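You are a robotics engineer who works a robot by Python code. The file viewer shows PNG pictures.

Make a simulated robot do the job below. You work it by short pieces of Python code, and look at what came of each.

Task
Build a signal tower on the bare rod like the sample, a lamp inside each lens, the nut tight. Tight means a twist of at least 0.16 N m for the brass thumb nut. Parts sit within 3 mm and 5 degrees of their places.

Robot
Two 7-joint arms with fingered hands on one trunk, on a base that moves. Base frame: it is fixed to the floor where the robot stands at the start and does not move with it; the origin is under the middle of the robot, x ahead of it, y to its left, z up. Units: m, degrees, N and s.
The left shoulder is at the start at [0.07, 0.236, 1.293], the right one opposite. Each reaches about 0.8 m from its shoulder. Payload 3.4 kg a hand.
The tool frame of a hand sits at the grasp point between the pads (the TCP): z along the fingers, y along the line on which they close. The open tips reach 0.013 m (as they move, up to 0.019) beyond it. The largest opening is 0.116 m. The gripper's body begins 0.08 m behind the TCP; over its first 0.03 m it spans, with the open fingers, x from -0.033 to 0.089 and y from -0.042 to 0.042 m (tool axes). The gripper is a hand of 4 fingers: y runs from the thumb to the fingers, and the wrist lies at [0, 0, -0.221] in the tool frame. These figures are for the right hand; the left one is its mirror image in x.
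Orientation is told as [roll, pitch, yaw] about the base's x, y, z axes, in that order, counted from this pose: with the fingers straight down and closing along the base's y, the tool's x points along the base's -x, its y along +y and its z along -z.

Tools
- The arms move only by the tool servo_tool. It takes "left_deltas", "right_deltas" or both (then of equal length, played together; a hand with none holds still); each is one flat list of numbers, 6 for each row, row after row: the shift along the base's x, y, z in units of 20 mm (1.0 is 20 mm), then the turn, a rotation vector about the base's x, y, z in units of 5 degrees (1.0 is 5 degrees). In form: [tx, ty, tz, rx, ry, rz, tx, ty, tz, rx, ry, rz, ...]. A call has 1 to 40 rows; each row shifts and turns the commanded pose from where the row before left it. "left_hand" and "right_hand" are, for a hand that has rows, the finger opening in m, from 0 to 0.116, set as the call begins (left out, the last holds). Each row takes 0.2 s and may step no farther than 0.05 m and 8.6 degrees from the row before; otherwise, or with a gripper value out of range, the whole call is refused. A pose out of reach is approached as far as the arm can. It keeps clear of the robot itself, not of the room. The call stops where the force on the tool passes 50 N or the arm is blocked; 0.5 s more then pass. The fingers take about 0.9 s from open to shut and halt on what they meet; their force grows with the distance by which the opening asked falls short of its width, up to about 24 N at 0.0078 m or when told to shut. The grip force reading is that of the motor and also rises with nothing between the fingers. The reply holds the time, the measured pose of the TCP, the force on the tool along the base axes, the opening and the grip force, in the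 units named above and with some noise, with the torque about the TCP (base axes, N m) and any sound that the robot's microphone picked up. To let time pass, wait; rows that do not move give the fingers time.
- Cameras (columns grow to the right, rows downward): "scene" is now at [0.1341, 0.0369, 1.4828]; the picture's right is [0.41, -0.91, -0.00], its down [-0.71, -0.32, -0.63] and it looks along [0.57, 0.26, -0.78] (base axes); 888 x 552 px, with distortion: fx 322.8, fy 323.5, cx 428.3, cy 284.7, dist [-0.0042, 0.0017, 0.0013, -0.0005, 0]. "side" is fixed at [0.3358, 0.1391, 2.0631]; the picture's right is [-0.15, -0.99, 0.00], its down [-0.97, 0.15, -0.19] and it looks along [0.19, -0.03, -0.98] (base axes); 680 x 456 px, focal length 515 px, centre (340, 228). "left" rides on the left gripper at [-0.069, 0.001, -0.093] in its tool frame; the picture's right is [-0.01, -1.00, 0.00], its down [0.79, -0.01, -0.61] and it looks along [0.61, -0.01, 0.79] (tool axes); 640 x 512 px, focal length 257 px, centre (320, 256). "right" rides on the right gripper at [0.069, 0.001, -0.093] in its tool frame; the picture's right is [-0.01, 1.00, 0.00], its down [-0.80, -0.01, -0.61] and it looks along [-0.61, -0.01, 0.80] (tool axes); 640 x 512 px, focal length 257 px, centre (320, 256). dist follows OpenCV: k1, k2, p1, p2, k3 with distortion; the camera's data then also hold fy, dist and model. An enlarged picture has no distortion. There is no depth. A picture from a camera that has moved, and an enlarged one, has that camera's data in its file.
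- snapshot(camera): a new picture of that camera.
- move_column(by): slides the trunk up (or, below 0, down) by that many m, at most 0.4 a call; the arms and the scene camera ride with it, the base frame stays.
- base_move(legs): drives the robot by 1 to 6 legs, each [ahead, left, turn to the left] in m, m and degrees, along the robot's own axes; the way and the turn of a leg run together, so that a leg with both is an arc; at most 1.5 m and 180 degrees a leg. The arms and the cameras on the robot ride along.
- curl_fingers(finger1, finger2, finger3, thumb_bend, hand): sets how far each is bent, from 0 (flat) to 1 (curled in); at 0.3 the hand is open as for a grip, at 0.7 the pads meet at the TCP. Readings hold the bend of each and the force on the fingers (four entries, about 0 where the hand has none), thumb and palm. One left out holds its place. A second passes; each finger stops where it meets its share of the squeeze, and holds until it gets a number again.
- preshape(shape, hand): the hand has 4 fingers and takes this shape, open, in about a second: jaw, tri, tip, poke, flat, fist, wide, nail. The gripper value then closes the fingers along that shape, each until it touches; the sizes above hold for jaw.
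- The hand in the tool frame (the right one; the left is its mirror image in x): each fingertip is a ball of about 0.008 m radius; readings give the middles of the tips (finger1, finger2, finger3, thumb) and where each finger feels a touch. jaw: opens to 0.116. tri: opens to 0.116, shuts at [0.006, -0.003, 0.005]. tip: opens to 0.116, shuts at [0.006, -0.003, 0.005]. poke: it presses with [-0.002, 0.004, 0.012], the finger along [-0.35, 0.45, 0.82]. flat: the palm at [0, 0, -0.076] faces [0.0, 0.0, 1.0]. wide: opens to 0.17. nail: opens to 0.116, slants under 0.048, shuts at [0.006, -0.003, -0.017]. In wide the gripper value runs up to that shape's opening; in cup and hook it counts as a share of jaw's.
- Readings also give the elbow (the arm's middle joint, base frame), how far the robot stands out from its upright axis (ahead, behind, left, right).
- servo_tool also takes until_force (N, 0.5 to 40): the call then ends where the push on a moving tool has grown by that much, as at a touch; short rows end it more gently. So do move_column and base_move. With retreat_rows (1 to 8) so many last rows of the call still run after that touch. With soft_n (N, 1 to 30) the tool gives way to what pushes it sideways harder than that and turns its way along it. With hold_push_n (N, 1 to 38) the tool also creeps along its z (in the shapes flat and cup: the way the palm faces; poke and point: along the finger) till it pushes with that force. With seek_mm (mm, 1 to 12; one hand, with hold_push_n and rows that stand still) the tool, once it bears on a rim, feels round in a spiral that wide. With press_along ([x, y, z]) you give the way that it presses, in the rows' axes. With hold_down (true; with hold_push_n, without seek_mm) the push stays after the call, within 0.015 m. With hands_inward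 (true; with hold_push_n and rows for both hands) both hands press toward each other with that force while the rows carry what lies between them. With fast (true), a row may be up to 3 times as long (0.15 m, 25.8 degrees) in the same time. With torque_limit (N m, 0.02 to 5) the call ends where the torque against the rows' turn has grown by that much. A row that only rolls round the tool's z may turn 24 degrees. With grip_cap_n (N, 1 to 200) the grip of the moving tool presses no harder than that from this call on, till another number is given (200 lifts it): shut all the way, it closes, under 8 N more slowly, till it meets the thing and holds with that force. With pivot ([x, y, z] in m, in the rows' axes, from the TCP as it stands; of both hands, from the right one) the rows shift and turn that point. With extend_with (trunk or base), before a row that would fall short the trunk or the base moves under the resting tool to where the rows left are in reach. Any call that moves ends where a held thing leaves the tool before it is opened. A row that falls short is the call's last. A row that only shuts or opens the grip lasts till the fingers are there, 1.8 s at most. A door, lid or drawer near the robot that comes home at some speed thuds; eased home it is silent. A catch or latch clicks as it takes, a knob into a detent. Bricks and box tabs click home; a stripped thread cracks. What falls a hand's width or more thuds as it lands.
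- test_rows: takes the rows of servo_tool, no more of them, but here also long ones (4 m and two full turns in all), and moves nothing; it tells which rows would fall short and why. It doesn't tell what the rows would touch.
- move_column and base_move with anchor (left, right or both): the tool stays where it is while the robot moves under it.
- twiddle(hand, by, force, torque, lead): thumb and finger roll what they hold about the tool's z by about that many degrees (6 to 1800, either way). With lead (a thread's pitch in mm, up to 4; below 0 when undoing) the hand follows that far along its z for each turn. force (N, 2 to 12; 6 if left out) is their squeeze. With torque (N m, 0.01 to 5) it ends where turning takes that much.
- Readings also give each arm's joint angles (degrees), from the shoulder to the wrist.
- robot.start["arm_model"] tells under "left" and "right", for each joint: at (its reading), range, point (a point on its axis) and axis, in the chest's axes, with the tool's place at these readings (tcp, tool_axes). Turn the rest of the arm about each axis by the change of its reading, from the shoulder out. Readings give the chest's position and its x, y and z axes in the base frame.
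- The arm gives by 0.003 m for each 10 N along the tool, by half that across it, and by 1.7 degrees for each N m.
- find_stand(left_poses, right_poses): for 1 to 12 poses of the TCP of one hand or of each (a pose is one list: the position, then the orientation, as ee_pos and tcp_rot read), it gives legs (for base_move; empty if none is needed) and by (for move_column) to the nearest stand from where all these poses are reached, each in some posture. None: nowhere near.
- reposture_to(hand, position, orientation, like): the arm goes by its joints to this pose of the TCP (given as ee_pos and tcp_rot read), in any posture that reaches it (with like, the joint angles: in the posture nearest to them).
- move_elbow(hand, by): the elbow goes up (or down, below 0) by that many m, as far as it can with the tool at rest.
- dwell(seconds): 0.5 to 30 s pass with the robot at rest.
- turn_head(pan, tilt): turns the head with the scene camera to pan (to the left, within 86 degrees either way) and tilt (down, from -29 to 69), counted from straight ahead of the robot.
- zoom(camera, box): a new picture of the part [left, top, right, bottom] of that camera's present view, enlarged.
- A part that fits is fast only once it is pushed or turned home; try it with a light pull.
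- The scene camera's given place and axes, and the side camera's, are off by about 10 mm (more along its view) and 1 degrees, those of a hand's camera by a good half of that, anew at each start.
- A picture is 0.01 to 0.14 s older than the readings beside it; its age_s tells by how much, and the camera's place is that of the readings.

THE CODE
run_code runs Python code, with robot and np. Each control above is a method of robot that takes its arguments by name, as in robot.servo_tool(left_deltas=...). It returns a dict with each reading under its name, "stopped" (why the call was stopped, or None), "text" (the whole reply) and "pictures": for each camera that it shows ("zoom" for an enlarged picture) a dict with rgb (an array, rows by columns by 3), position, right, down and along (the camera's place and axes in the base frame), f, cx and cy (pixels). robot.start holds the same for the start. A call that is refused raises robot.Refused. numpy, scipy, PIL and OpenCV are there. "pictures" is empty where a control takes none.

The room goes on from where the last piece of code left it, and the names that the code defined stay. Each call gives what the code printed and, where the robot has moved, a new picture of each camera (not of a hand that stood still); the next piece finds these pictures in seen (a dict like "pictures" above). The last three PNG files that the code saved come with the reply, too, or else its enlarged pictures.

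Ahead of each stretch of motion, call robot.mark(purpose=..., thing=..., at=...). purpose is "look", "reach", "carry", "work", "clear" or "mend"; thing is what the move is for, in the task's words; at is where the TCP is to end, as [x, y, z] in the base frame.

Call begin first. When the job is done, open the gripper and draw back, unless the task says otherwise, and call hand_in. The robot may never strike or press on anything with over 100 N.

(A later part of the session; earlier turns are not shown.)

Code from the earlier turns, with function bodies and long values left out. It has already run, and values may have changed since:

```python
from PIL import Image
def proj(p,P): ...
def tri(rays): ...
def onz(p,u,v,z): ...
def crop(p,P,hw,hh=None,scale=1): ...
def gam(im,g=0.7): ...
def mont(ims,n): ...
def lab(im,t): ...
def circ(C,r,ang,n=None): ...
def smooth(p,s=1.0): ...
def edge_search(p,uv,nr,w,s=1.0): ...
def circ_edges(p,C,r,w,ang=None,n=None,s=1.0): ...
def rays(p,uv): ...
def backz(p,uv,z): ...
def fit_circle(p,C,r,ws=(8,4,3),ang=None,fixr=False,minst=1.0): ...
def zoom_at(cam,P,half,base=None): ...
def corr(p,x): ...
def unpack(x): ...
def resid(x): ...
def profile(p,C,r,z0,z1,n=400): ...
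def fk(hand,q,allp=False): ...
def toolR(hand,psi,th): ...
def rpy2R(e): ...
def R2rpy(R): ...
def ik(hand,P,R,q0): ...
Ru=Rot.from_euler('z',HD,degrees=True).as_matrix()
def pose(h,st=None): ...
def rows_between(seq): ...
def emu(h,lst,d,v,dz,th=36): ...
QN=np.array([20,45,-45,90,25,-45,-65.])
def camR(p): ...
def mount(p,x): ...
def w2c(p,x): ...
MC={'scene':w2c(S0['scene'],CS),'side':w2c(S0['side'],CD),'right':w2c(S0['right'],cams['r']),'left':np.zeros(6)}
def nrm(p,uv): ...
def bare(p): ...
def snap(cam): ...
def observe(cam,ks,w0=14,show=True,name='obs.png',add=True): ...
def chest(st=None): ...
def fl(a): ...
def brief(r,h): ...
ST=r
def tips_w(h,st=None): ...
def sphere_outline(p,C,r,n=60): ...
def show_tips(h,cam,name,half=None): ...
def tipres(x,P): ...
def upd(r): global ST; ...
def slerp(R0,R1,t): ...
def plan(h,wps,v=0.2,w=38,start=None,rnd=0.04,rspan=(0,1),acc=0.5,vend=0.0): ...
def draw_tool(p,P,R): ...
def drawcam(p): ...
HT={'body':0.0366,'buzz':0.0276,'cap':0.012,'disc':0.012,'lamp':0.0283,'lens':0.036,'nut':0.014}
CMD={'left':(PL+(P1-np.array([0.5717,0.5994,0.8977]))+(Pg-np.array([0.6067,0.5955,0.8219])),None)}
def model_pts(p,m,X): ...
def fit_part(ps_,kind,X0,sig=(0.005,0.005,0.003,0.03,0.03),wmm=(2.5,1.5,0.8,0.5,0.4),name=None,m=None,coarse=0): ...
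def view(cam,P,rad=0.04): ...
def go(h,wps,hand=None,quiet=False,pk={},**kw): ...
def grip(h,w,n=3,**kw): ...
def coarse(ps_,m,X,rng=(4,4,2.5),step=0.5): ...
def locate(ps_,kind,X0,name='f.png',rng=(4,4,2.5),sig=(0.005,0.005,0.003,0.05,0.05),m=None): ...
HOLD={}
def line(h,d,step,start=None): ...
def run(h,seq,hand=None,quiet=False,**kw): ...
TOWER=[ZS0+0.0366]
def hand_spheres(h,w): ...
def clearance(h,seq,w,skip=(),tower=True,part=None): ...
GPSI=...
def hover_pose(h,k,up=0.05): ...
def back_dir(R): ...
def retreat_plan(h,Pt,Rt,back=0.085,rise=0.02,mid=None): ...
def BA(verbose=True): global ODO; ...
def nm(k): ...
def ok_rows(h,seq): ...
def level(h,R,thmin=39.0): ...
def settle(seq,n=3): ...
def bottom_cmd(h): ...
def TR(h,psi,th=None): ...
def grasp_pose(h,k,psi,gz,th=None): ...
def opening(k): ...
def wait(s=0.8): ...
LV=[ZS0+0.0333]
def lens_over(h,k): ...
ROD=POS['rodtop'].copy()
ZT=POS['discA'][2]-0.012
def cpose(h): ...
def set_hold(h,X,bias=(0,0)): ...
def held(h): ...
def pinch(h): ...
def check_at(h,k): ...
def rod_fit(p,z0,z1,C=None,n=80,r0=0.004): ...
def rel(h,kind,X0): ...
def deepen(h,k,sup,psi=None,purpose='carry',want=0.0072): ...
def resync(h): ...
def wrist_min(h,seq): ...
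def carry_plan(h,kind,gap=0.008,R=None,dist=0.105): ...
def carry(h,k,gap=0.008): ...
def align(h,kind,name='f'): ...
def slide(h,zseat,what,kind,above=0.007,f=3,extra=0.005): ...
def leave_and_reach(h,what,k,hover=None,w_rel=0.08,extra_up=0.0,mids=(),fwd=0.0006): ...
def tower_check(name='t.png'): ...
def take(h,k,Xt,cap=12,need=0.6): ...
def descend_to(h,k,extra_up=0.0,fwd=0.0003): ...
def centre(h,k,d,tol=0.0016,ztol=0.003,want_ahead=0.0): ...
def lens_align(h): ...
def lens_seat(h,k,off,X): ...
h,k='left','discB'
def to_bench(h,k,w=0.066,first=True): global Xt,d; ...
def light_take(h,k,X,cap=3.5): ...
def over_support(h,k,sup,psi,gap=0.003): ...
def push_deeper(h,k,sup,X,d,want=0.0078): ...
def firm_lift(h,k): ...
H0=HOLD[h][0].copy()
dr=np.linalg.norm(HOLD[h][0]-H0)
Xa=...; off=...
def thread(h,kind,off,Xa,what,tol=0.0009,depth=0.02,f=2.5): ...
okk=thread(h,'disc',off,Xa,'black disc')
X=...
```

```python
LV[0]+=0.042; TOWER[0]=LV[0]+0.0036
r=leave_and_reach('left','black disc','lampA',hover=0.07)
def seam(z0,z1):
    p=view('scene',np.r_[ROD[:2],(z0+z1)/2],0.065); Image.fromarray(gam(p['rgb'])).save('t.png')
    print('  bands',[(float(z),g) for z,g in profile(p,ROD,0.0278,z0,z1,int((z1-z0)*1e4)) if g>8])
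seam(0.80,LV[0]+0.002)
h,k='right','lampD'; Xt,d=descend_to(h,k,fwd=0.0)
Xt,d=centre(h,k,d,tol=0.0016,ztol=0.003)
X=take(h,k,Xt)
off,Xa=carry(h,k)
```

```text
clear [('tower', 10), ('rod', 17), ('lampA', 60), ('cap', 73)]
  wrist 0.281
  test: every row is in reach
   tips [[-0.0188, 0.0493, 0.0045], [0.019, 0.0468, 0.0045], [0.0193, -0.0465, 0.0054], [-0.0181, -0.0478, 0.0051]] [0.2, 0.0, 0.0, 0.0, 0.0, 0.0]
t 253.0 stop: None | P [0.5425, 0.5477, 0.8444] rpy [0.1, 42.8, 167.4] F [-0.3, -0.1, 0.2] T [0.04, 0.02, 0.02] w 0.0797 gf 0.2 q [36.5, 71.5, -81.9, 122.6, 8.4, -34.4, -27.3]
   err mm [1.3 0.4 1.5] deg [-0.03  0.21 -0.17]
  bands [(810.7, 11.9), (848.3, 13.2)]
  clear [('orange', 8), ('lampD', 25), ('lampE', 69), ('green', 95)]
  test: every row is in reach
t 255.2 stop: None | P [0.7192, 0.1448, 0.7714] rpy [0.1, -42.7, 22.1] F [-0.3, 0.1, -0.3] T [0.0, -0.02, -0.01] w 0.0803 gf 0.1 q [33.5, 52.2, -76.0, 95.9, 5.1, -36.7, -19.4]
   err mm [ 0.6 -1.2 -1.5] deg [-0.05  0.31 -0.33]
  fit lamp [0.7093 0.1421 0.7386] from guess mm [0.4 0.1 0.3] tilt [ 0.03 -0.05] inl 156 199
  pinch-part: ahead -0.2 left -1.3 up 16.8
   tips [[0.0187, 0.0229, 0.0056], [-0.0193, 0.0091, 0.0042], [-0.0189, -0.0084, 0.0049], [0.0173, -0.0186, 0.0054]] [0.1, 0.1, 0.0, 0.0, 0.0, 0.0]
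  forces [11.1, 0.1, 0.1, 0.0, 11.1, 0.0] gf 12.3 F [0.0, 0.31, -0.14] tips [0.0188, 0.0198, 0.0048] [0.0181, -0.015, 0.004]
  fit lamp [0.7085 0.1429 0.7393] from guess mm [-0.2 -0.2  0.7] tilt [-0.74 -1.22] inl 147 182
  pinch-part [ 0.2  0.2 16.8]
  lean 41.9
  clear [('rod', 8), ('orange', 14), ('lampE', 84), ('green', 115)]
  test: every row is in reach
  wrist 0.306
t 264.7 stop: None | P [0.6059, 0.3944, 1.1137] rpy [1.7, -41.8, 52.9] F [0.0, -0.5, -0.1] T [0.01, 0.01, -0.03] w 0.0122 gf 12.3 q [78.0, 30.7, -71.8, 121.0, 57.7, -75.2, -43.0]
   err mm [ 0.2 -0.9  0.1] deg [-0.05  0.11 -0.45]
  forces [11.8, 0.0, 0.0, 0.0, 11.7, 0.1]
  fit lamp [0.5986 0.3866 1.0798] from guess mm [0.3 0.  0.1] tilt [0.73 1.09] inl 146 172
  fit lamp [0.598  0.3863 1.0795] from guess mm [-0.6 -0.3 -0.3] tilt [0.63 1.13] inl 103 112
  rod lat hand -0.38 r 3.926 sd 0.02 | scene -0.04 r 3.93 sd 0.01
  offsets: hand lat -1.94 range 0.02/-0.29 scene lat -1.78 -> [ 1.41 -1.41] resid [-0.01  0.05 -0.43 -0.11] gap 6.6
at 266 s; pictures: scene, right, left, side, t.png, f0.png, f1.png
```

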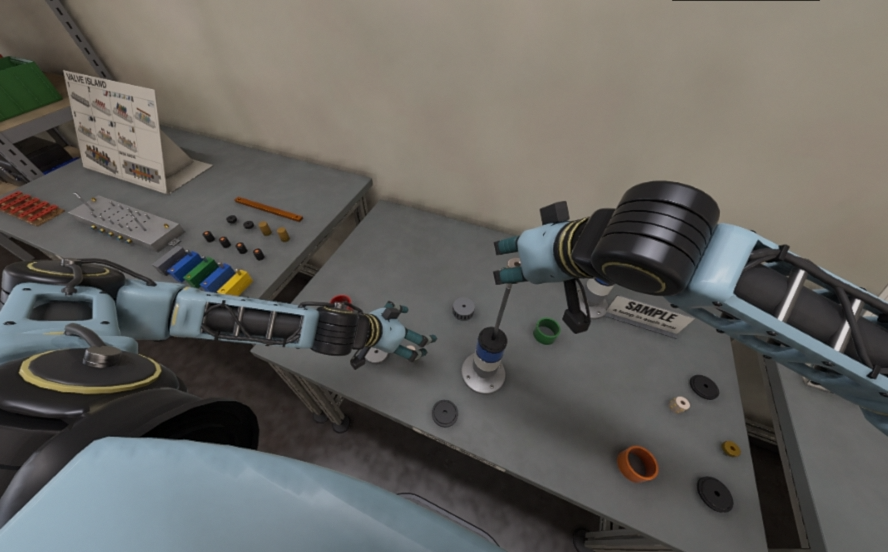

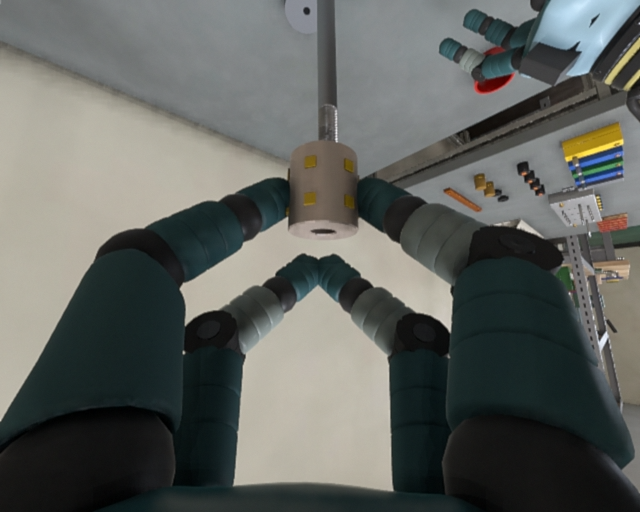

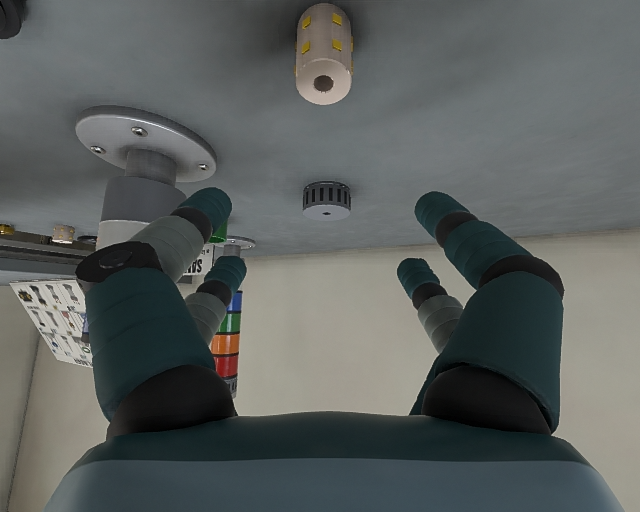

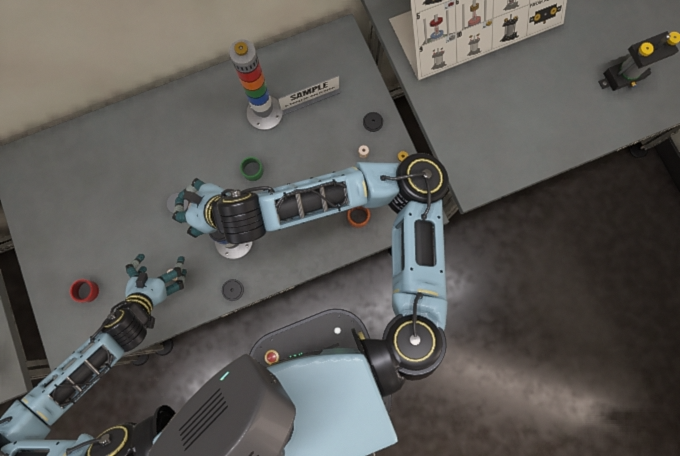

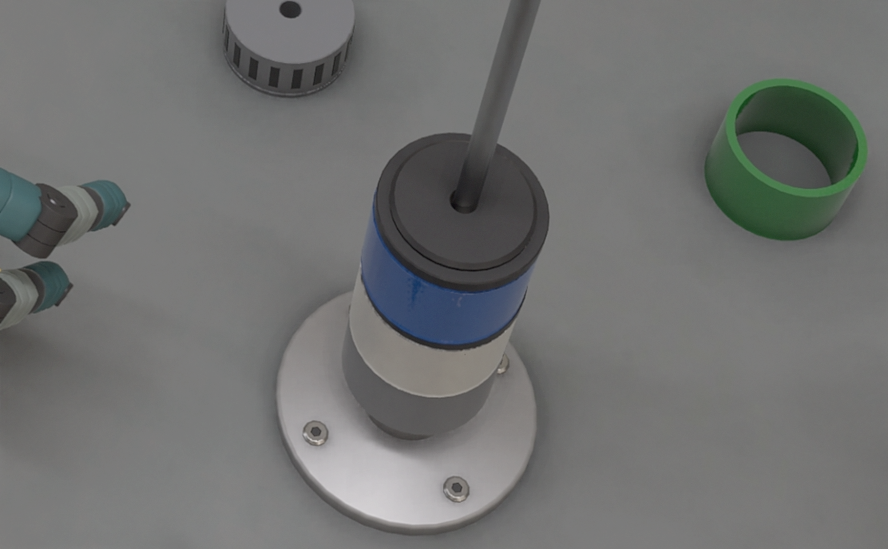

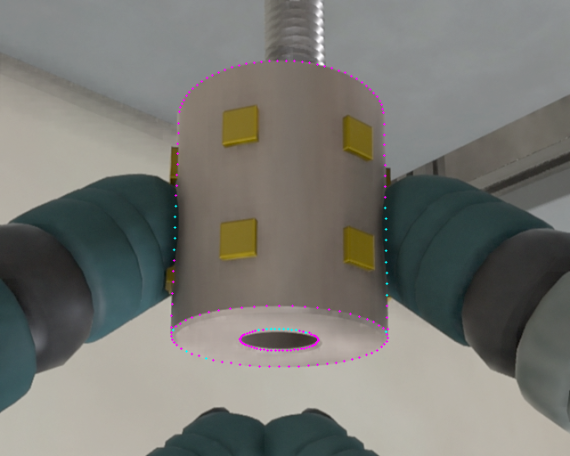

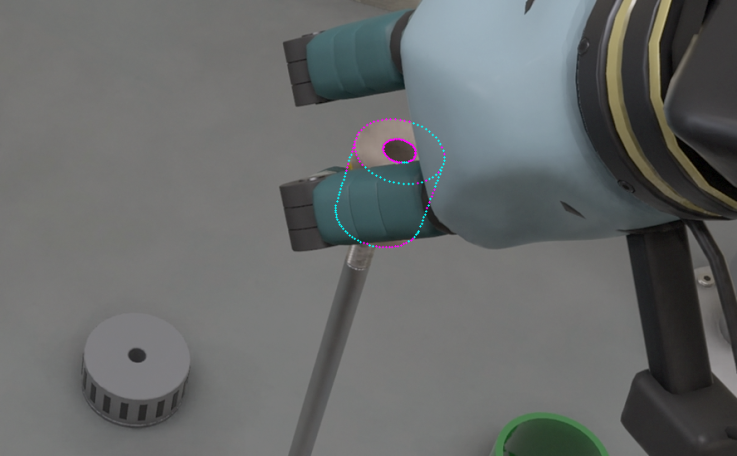

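```python
okk=thread(h,'lamp',off,Xa,'lamp',tol=0.0011,depth=0.028); print(okk)
if okk: X=slide(h,TOWER[0],'lamp','lamp')
```

```text
fit lamp [0.5964 0.3875 1.0763] from guess mm [-0. -0.  0.] tilt [0.64 1.23] inl 138 174
  fit lamp [0.5964 0.3874 1.0758] from guess mm [ 0.  -0.1 -0.5] tilt [0.59 1.29] inl 103 112
  rod lat hand -0.16 r 3.927 sd 0.02 | scene 0.05 r 3.93 sd 0.01
  offsets: hand lat 0.19 range -0.48/-0.79 scene lat -0.43 -> [-0.62 -0.58] resid [-0.01  0.04 -0.35 -0.04] gap 3.1
t 269.6 stop: None | P [0.6023, 0.3957, 1.0779] rpy [1.7, -41.9, 53.1] F [1.2, 0.7, 0.1] T [0.01, -0.02, 0.03] w 0.0125 gf 12.2 q [74.4, 31.3, -75.0, 121.8, 52.3, -72.5, -42.0]
   err mm [-2.5 -1.4 -1.5] deg [ 0.03  0.05 -0.25]
  fit lamp [0.5966 0.3895 1.0457] from guess mm [0.3 0.4 0.1] tilt [ 2.06 -0.05] inl 133 158
True
t 272.4 stop: None | P [0.6037, 0.3963, 0.9376] rpy [1.8, -42.0, 53.1] F [1.4, 2.5, 0.7] T [0.0, -0.01, -0.01] w 0.0126 gf 11.9 q [59.7, 31.9, -85.8, 115.0, 32.0, -58.5, -40.4]
   err mm [-1.1 -0.8 -1.2] deg [ 0.15  0.05 -0.19]
  fit lamp [0.596  0.3876 0.9071] from guess mm [-0.1 -0.3  0.3] tilt [1.39 0.03] inl 147 166
t 274.2 stop: stopped in row 6 (right hand): the force on the tool changed by as much as was asked; the commanded pose now lies on the row's line, as far along as the tool got | P [0.6049, 0.3955, 0.931] rpy [1.7, -41.8, 53.0] F [-0.8, 0.2, -0.1] T [0.01, 0.0, 0.05] w 0.0125 gf 11.9 q [59.1, 31.6, -86.2, 114.1, 31.2, -57.9, -40.4]
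   err mm [ 0.1 -1.6  4.2] deg [-0.05  0.11 -0.35]
  fit lamp [0.5986 0.3877 0.8993] from guess mm [-0.  -0.4  0.4] tilt [ 0.76 -0.38] inl 139 156
   over seat mm 0.5 -0.0 [11.6, 0.1, 0.0, 0.2, 11.9, 0.0]
at 274 s; pictures: scene, right, side, f2.png, f0.png, f1.png
```

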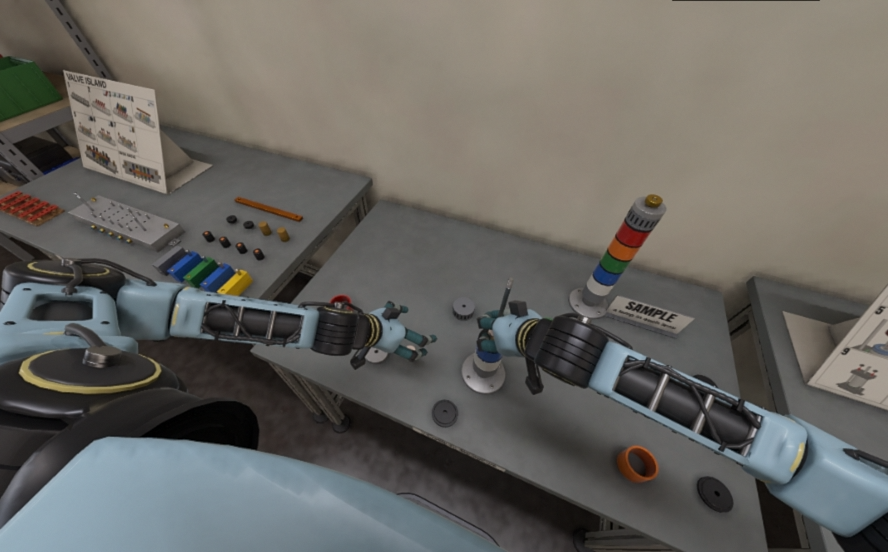

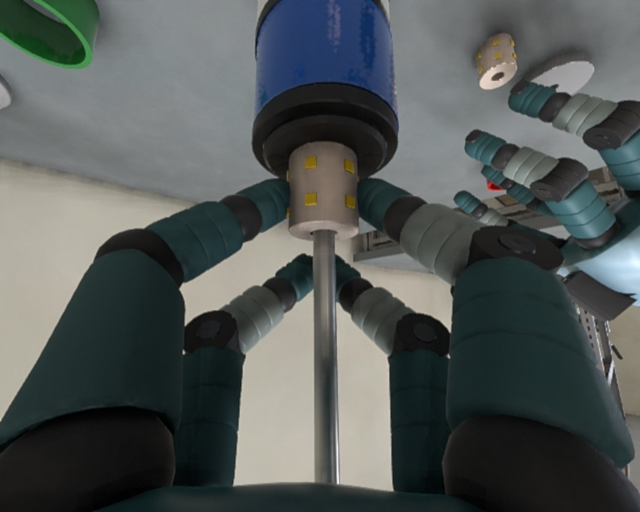

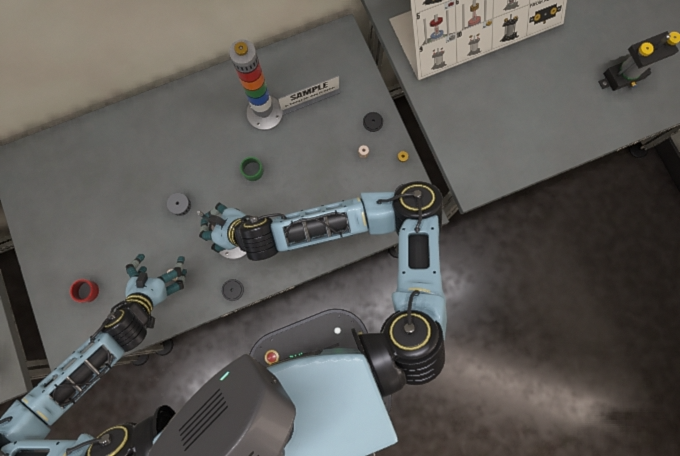

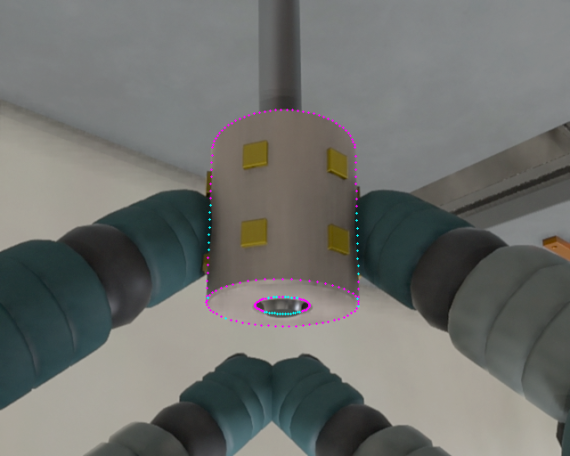

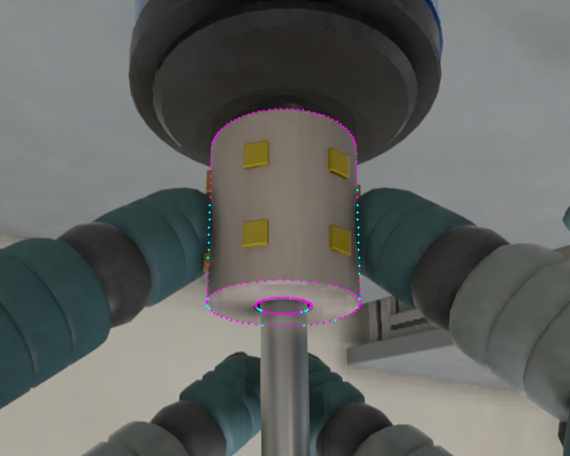

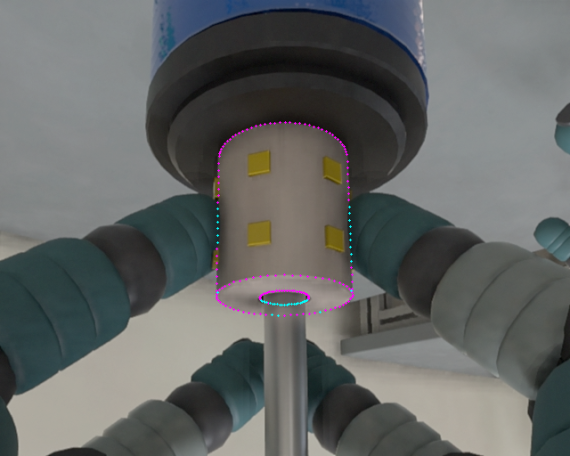

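```python
k='green'
r=leave_and_reach(h,'lamp',k,mids=[(0.04,-0.135,0.90)],fwd=0.0005); wait(0.5); Xt,d=check_at(h,k)
Xt,d=centre(h,k,d,tol=0.002,ztol=0.003)
X=take(h,k,Xt)
if lens_over(h,k): off,X=lens_align(h); print(off)
```

```text
clear [('green', 11), ('rod', 12), ('tower', 16), ('sample', 74)]
  wrist 0.3
  test: every row is in reach
   tips [[0.0194, 0.0481, 0.0036], [-0.0194, 0.0477, 0.0055], [-0.0185, -0.0475, 0.0052], [0.0186, -0.0475, 0.0048]] [0.1, 0.0, 0.0, 0.0, 0.1, 0.0]
t 278.8 stop: None | P [0.7852, 0.3195, 0.7798] rpy [0.2, -42.7, 32.2] F [-0.5, -0.1, 0.0] T [0.02, 0.0, -0.01] w 0.0796 gf 0.0 q [51.1, 21.5, -85.0, 64.9, 23.7, -32.9, -36.8]
   err mm [ 0.3 -1.3 -0.1] deg [-0.04  0.33 -0.16]
  fit lens [0.7759 0.3157 0.7374] from guess mm [ 0.3  0.8 -0.9] tilt [0.01 0.02] inl 174 186
  pinch-part: ahead -1.0 left -2.7 up 24.9
  fit lens [0.7756 0.3153 0.7384] from guess mm [0.  0.4 0.1] tilt [0.   0.02] inl 178 184
  pinch-part: ahead 0.2 left 0.0 up 25.2
   tips [[0.0191, 0.036, 0.0054], [-0.0193, 0.0266, 0.0048], [-0.0186, -0.027, 0.0049], [0.019, -0.0349, 0.0059]] [0.4, 0.0, 0.1, 0.0, 0.2, 0.0]
  forces [11.2, 0.1, 0.0, 0.1, 11.1, 0.0] gf 11.6 F [-0.18, 0.03, -0.09] tips [0.0184, 0.0338, 0.0042] [0.0193, -0.0323, 0.0042]
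  fit lens [0.7743 0.3157 0.7389] from guess mm [-0.8 -0.   0.5] tilt [-0.4  -0.34] inl 149 168
  pinch-part [ 0.8  0.  25.4]
  lean 42.5
  clear [('rod', 13), ('tower', 79), ('sample', 84), ('foot', 89)]
  test: every row is in reach
  wrist 0.335
t 288.6 stop: None | P [0.6033, 0.3938, 1.1218] rpy [0.6, -42.5, 53.8] F [0.9, 0.1, -0.1] T [-0.03, -0.01, 0.0] w 0.0325 gf 12.2 q [84.0, 31.4, -75.5, 121.6, 60.1, -73.2, -40.4]
   err mm [-1.5 -2.7 -0.6] deg [-0.11 -0.08 -0.29]
  fit lens [0.5958 0.3861 1.0808] from guess mm [ 0.3  0.4 -0. ] tilt [-0.03 -0.13] inl 173 177
  lean 42.5
t 291.3 stop: None | P [0.6027, 0.3949, 0.9463] rpy [0.7, -42.5, 53.8] F [0.4, -0.2, -0.7] T [0.01, -0.01, 0.02] w 0.0327 gf 12.0 q [65.7, 32.2, -91.0, 116.1, 32.3, -57.4, -35.8]
   err mm [-1.8 -1.3  0.8] deg [ 0.03 -0.03 -0.22]
  fit lens [0.5965 0.3858 0.9054] from guess mm [-0.1 -0.   0. ] tilt [-0.14  0.04] inl 171 173
  lens-rod lat -0.91 (r 3.931 sd 0.04) lens-stack lat -2.12 (r 27.44 sd 0.08) | range pose -1.77 rod -2.00 stack -3.01 | gap 10.1
[-0.00016819 -0.0028718 ]
at 292 s; pictures: scene, right, side, f0.png, f1.png
```

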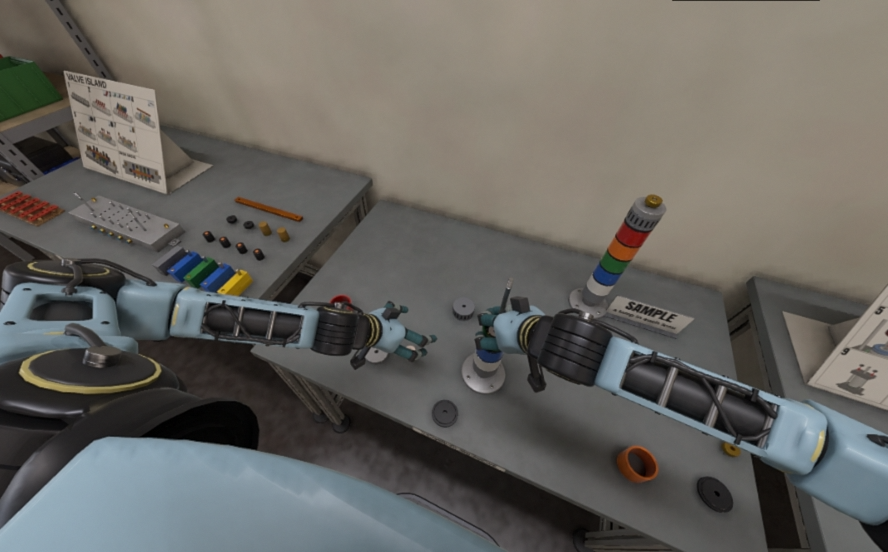

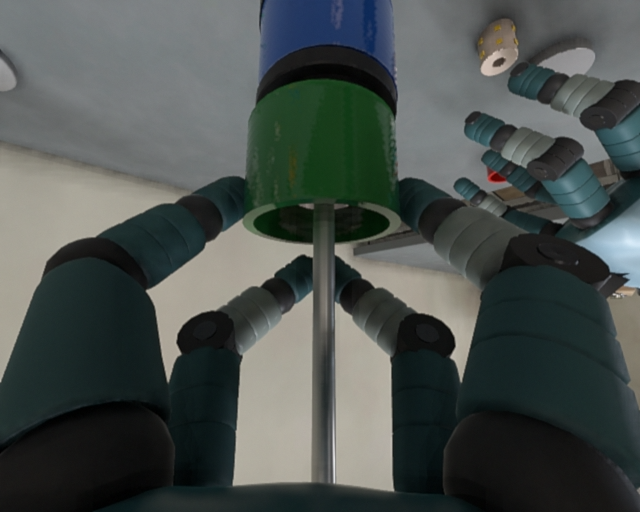

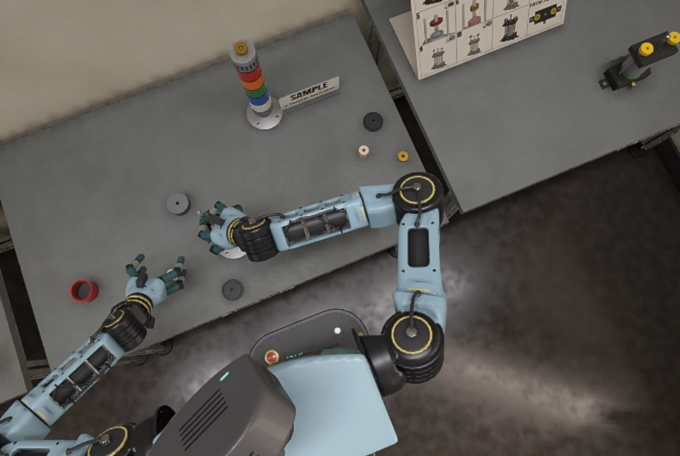

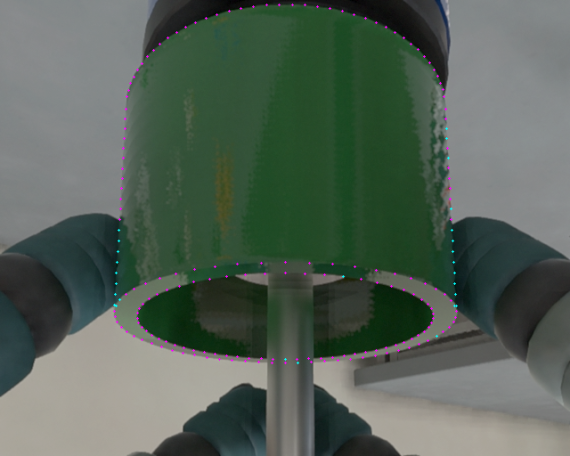

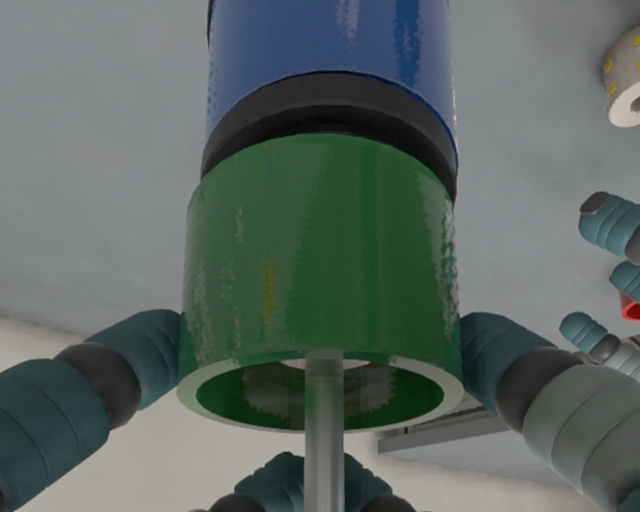

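```python
off,X=lens_seat(h,k,np.array([-0.0002,-0.0024]),X)
```

```text
t 294.6 stop: stopped in row 10 (right hand): the force on the tool changed by as much as was asked; the commanded pose now lies on the row's line, as far along as the tool got | P [0.605, 0.3971, 0.9375] rpy [0.7, -42.4, 53.7] F [-0.2, -0.4, 0.7] T [0.0, -0.01, 0.0] w 0.0327 gf 11.5 q [64.8, 31.4, -91.4, 114.6, 31.4, -56.6, -35.9]
   err mm [ 0.3 -1.5  8.2] deg [-0.05  0.03 -0.32]
  mean F [0.12, -0.19, 0.69]
  fit lens [0.5984 0.3882 0.8951] from guess mm [ 0.1 -0.   0.2] tilt [-0.03  0.07] inl 163 166
  lens-rod lat -0.25 (r 3.923 sd 0.03) lens-stack lat -1.18 (r 27.43 sd 0.06) | range pose 1.27 rod 0.87 stack 0.07 | gap -0.2
  edges below lens bottom mm [(np.float64(-6.6), 20.9), (np.float64(-5.9), 11.0), (np.float64(-0.9), 1.7), (np.float64(-0.0), 12.7), (np.float64(2.3), 1.7)]
at 295 s; pictures: scene, right, side, f0.png, f1.png
```

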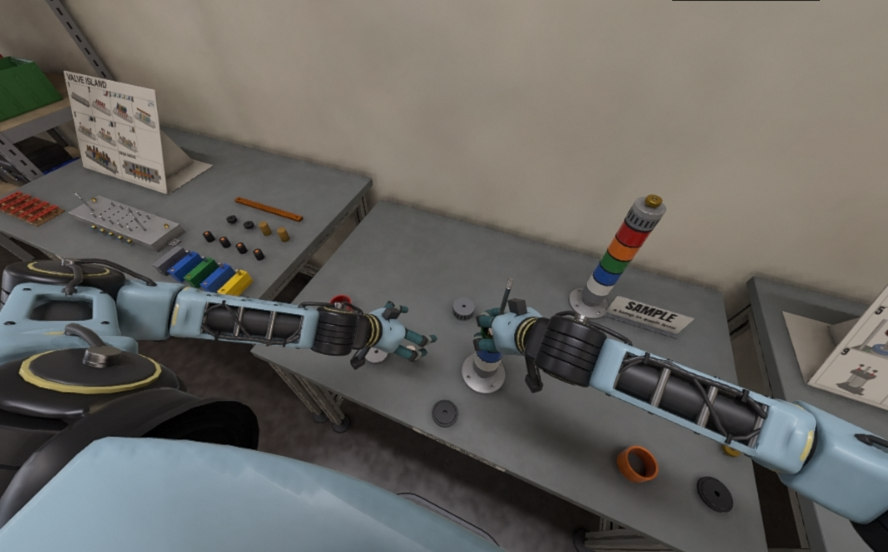

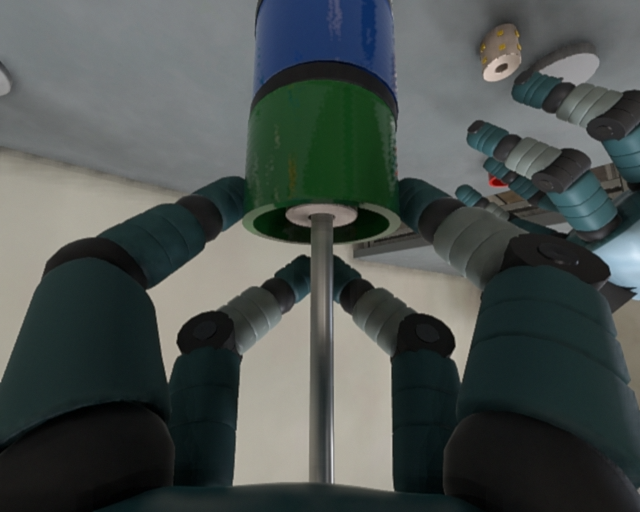

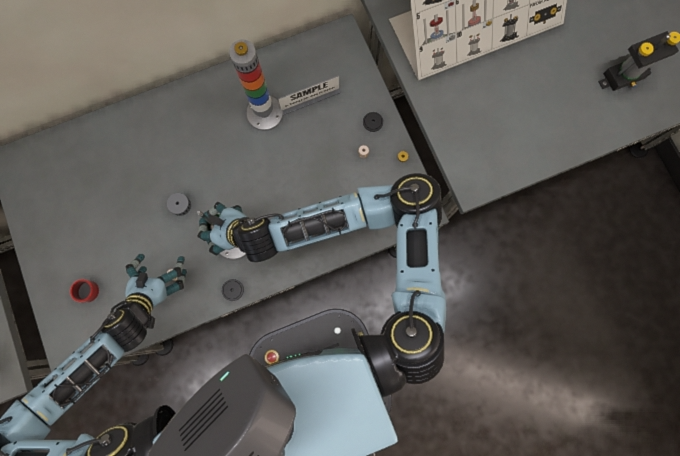

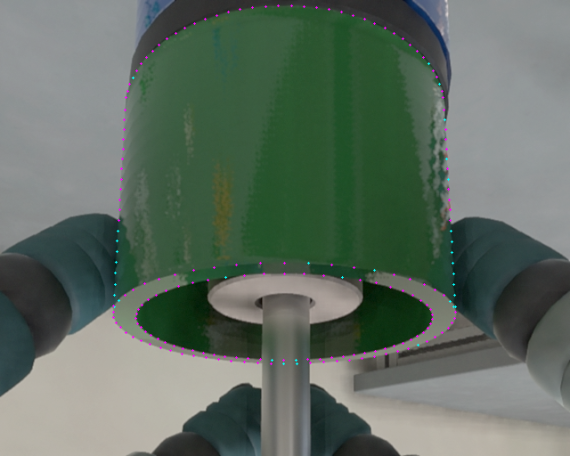

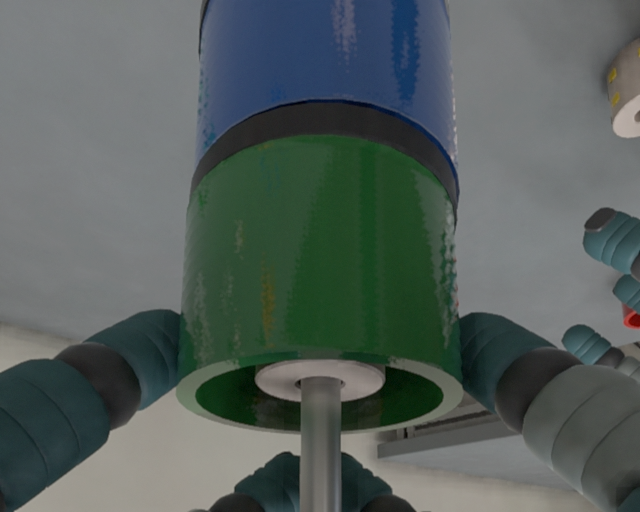

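```python
b=mount(snap('side'),MC['side'])
for uv in((420,78),(392,20),(447,222),(462,211)): print(uv,(Ru.T@(onz(b,*uv,ZT)-ROD)).round(3))
TOWER[0]=LV[0]+0.036; k='discE'
for psi in(-5,5,15,25):
    P_,R_=grasp_pose(h,k,psi,0.0095,44); print(psi,end=''); clearance(h,[(P_+[0,0,0.03],R_),(P_,R_)],0.08,skip=(k,)); cp,cR=chest(); print('    ',ik(h,cR.T@(P_-cp),cR.T@R_,QN)[0].round(0))
```

```text
(420, 78) [ 0.241 -0.632 -0.335]
(392, 20) [ 0.434 -0.628 -0.335]
(447, 222) [-0.16  -0.536 -0.335]
(462, 211) [-0.148 -0.585 -0.335]
-5  clear [('lampE', 22), ('nut', 29), ('discD', 62), ('orange', 121)]
     [ 35.  42. -53.  52.  45. -21. -68.]
5  clear [('lampE', 17), ('nut', 18), ('discD', 62), ('orange', 138)]
     [  36.   42.  -51.   47.   78.  -20. -109.]
15  clear [('lampE', 14), ('nut', 16), ('discD', 69), ('orange', 157)]
     [  33.   34.  -26.   37.   83.  -33. -144.]
25  clear [('lampE', 9), ('nut', 17), ('discD', 81), ('orange', 170)]
     [  44.   28.  -20.   16.   90.  -43. -172.]
at 295 s; pictures: none, as the robot has not moved
```

```python
GPSI['discE']=-8; TH=44
r=leave_and_reach(h,'green lens',k,extra_up=0.004,fwd=0.0003); wait(0.5)
seam(0.80,LV[0]+0.036)
X,d=to_bench(h,k,first=False)
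```

```text
clear [('tower', 11), ('discE', 11), ('rod', 12), ('lampE', 27)]
  wrist 0.29
  test: every row is in reach
   tips [[0.0192, 0.0489, 0.0051], [-0.0194, 0.0461, 0.0046], [-0.0188, -0.048, 0.0057], [0.0195, -0.049, 0.0043]] [0.0, 0.1, 0.0, 0.0, 0.0, 0.1]
t 301.9 stop: None | P [0.8695, -0.027, 0.7691] rpy [-0.3, -43.7, 4.7] F [0.0, 0.2, -0.1] T [-0.02, 0.0, 0.04] w 0.08 gf 0.0 q [51.7, 46.7, -88.5, 54.3, 34.4, -16.2, -29.5]
   err mm [-0.1 -2.1  0. ] deg [-0.24  0.28 -0.01]
  bands [(810.5, 11.9), (848.1, 14.3)]
  fit disc [ 0.861  -0.0257  0.7378] from guess mm [ 1.8 -0.  -0.5] tilt [-0.03  0.07] inl 169 190
  pinch-part: ahead -0.9 left -1.9 up 14.2
t 305.0 stop: stopped in row 10 (right hand): the force on the tool changed by as much as was asked; the commanded pose now lies on the row's line, as far along as the tool got | P [0.8725, -0.0236, 0.7648] rpy [-0.1, -43.8, 4.6] F [-0.7, -0.1, 0.9] T [0.05, 0.01, 0.0] w 0.0795 gf 0.1 q [51.5, 45.8, -88.6, 52.9, 34.5, -15.7, -29.6]
   err mm [ 1.8 -0.7  4.4] deg [-0.09  0.19  0.03]
  mean F [0.55, 0.51, 0.41]
  fit disc [ 0.8607 -0.0255  0.7381] from guess mm [-0.3  0.2  0.2] tilt [0.02 0.46] inl 173 198
  pinch-part: ahead -0.06 left -0.35 up 10.73 in tool [26.36  0.22 12.21]
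   [[0.0186, 0.0476, 0.0041], [-0.0186, 0.0493, 0.0055], [-0.0188, -0.048, 0.0057], [0.0194, -0.0479, 0.0047]] [0.2, 0.1, 0.0, 0.0, 0.0, 0.1] [[0.0237, 0.0531, 0.0134], None, None, None] [-0.4, -0.1, 0.3]
at 305 s; pictures: scene, right, side, t.png, f0.png
```

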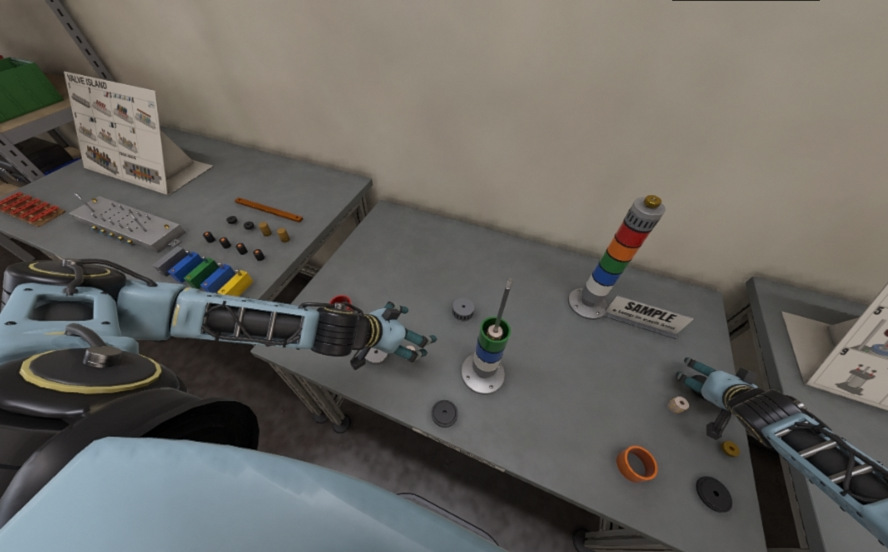

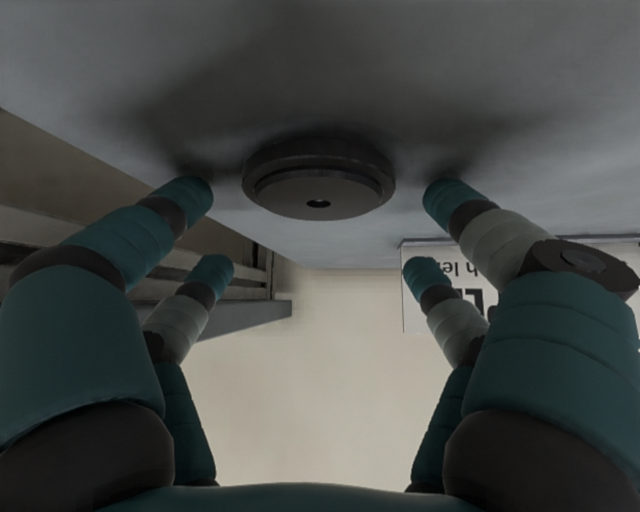

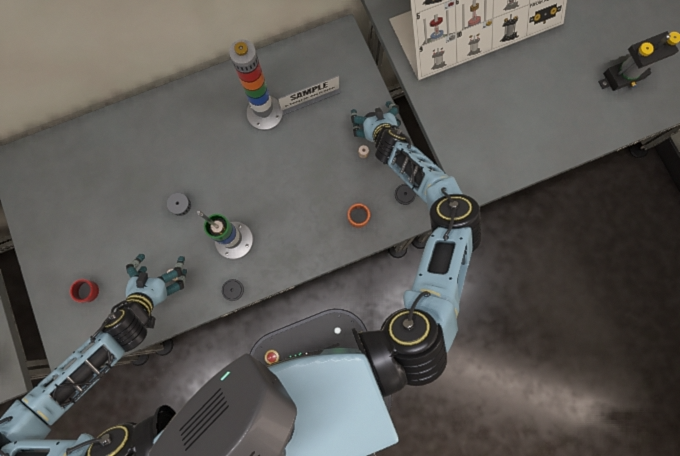

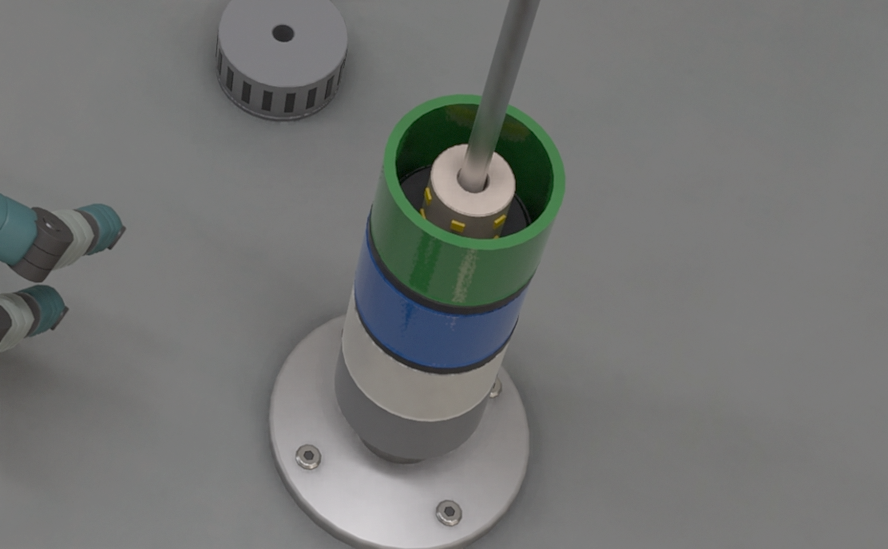

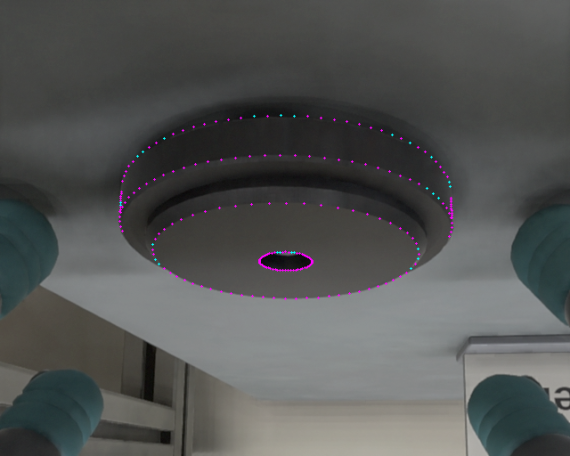

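```python
import inspect
names=['run','go','line','plan','settle','grip','wait','resync','cpose','TR','to_bench','light_take','over_support','push_deeper','firm_lift','carry','thread','slide']
names=['held','set_hold','level','pinch','rel','view','locate','align','carry_plan','bottom_cmd','check_at','centre','take','descend_to','leave_and_reach','lens_over','lens_align','lens_seat','grasp_pose','clearance','ok_rows','wrist_min','toolR','back_dir','seam','tower_check','rod_fit']
names=['held','set_hold','level','pinch','rel','view','locate','align','carry_plan','bottom_cmd','check_at','centre','take','descend_to','leave_and_reach','lens_over']
print(h,k,X.round(4),(d*1000).round(1))
X,d=light_take(h,k,X)
```

```text
right discE [ 8.607e-01 -2.550e-02  7.381e-01  3.000e-04  8.000e-03] [-0.  -0.3 10.7]
   tips [[0.0194, 0.037, 0.005], [-0.0189, 0.0346, 0.0048], [-0.0195, -0.0327, 0.0052], [0.0186, -0.0305, 0.0043]] [2.3, 0.0, 0.0, 0.1, 1.7, 0.1]
  t 309.1 gf 3.5 [-0.01, -0.13, 3.13]
  fit disc [ 0.8602 -0.0229  0.7382] from guess mm [-0.5  2.6  0.1] tilt [0.11 0.55] inl 166 188
  pinch-part: ahead 0.90 left 0.22 up 10.88 in tool [26.81  2.94 12.35]
   [[0.0189, 0.0357, 0.0053], [-0.0197, 0.0067, 0.0037], [-0.0189, -0.0063, 0.0045], [0.0184, -0.0294, 0.0049]] [5.6, 0.0, 0.1, 0.0, 3.6, 0.0] [[0.02, 0.0339, 0.0091], None, None, [0.0209, -0.0245, 0.006]] [0.2, -0.8, 4.1]
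at 309 s; pictures: scene, right, side, f0.png
```

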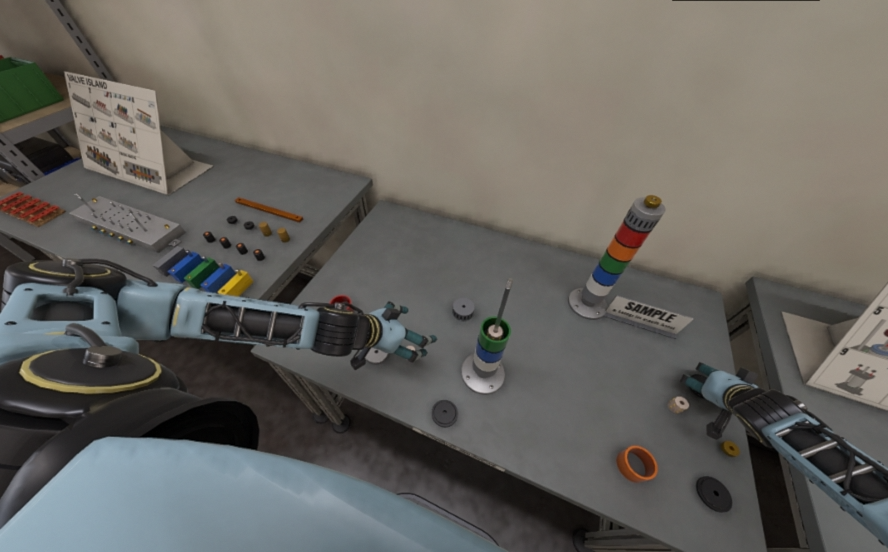

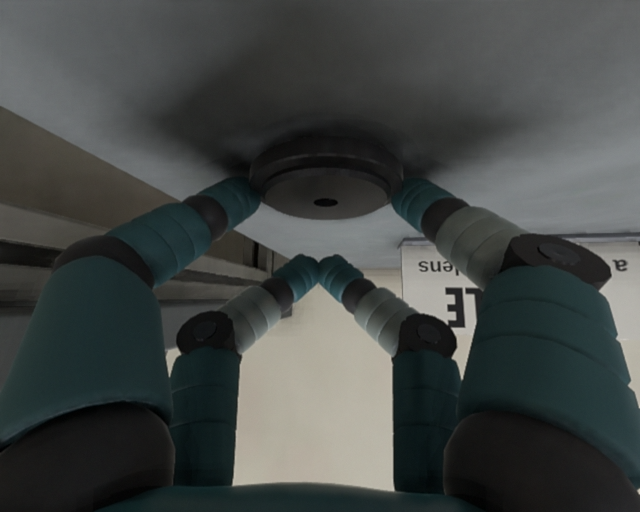

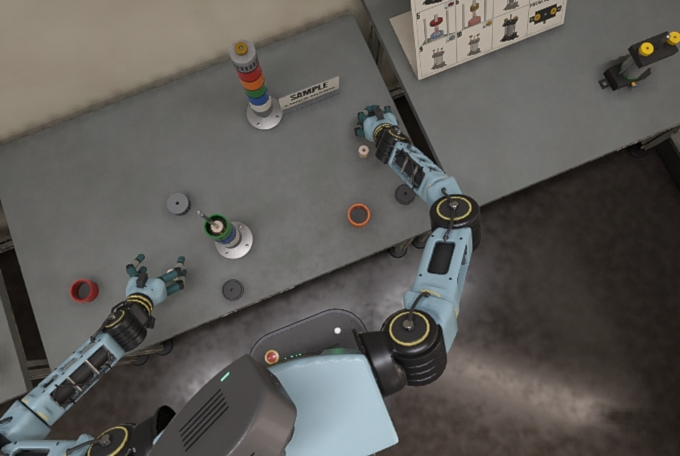

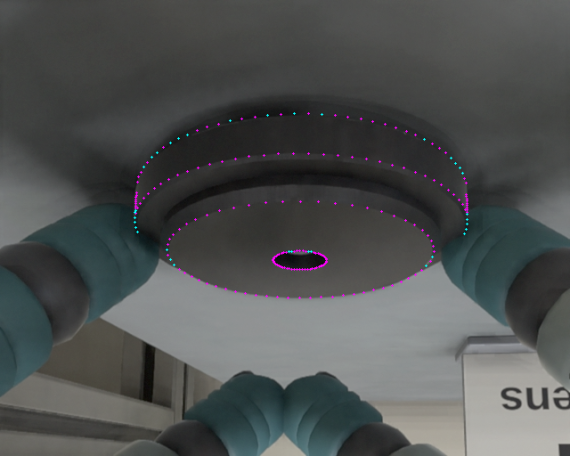

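```python
X,d=over_support(h,k,'lampE',-3,gap=0.005)
```

```text
lean 44.2
  clear [('lampE', 5), ('nut', 38), ('orange', 55), ('discD', 63)]
  test: every row is in reach
t 311.3 stop: None | P [0.7881, 0.0114, 0.7991] rpy [-0.3, -44.1, 9.5] F [0.6, 0.4, -0.3] T [-0.02, 0.01, 0.0] w 0.0307 gf 2.7 q [42.1, 62.6, -80.3, 88.4, 13.2, -29.0, -14.1]
   err mm [ 1.  -2.5 -0. ] deg [-0.04  0.06 -0.21]
  fit disc [0.7766 0.0113 0.7708] from guess mm [ 0.3 -0.2 -0.7] tilt [-0.12 -0.51] inl 163 178
  pinch-part: ahead 1.04 left 0.31 up 11.80 in tool [27.15  2.7  13.01]
   [[0.018, 0.0353, 0.0056], [-0.0189, 0.0069, 0.0046], [-0.0189, -0.0063, 0.0045], [0.0184, -0.0294, 0.0049]] [2.9, 0.0, 0.0, 0.0, 3.0, 0.1] [[0.0182, 0.0289, 0.0059], None, None, [0.0201, -0.0241, 0.0057]] [0.6, 0.4, -0.3]
  drift in hand [ 0.34 -0.24  0.66] over support [ 0.5 -3.6  4.2]
at 311 s; pictures: scene, right, side, f0.png
```

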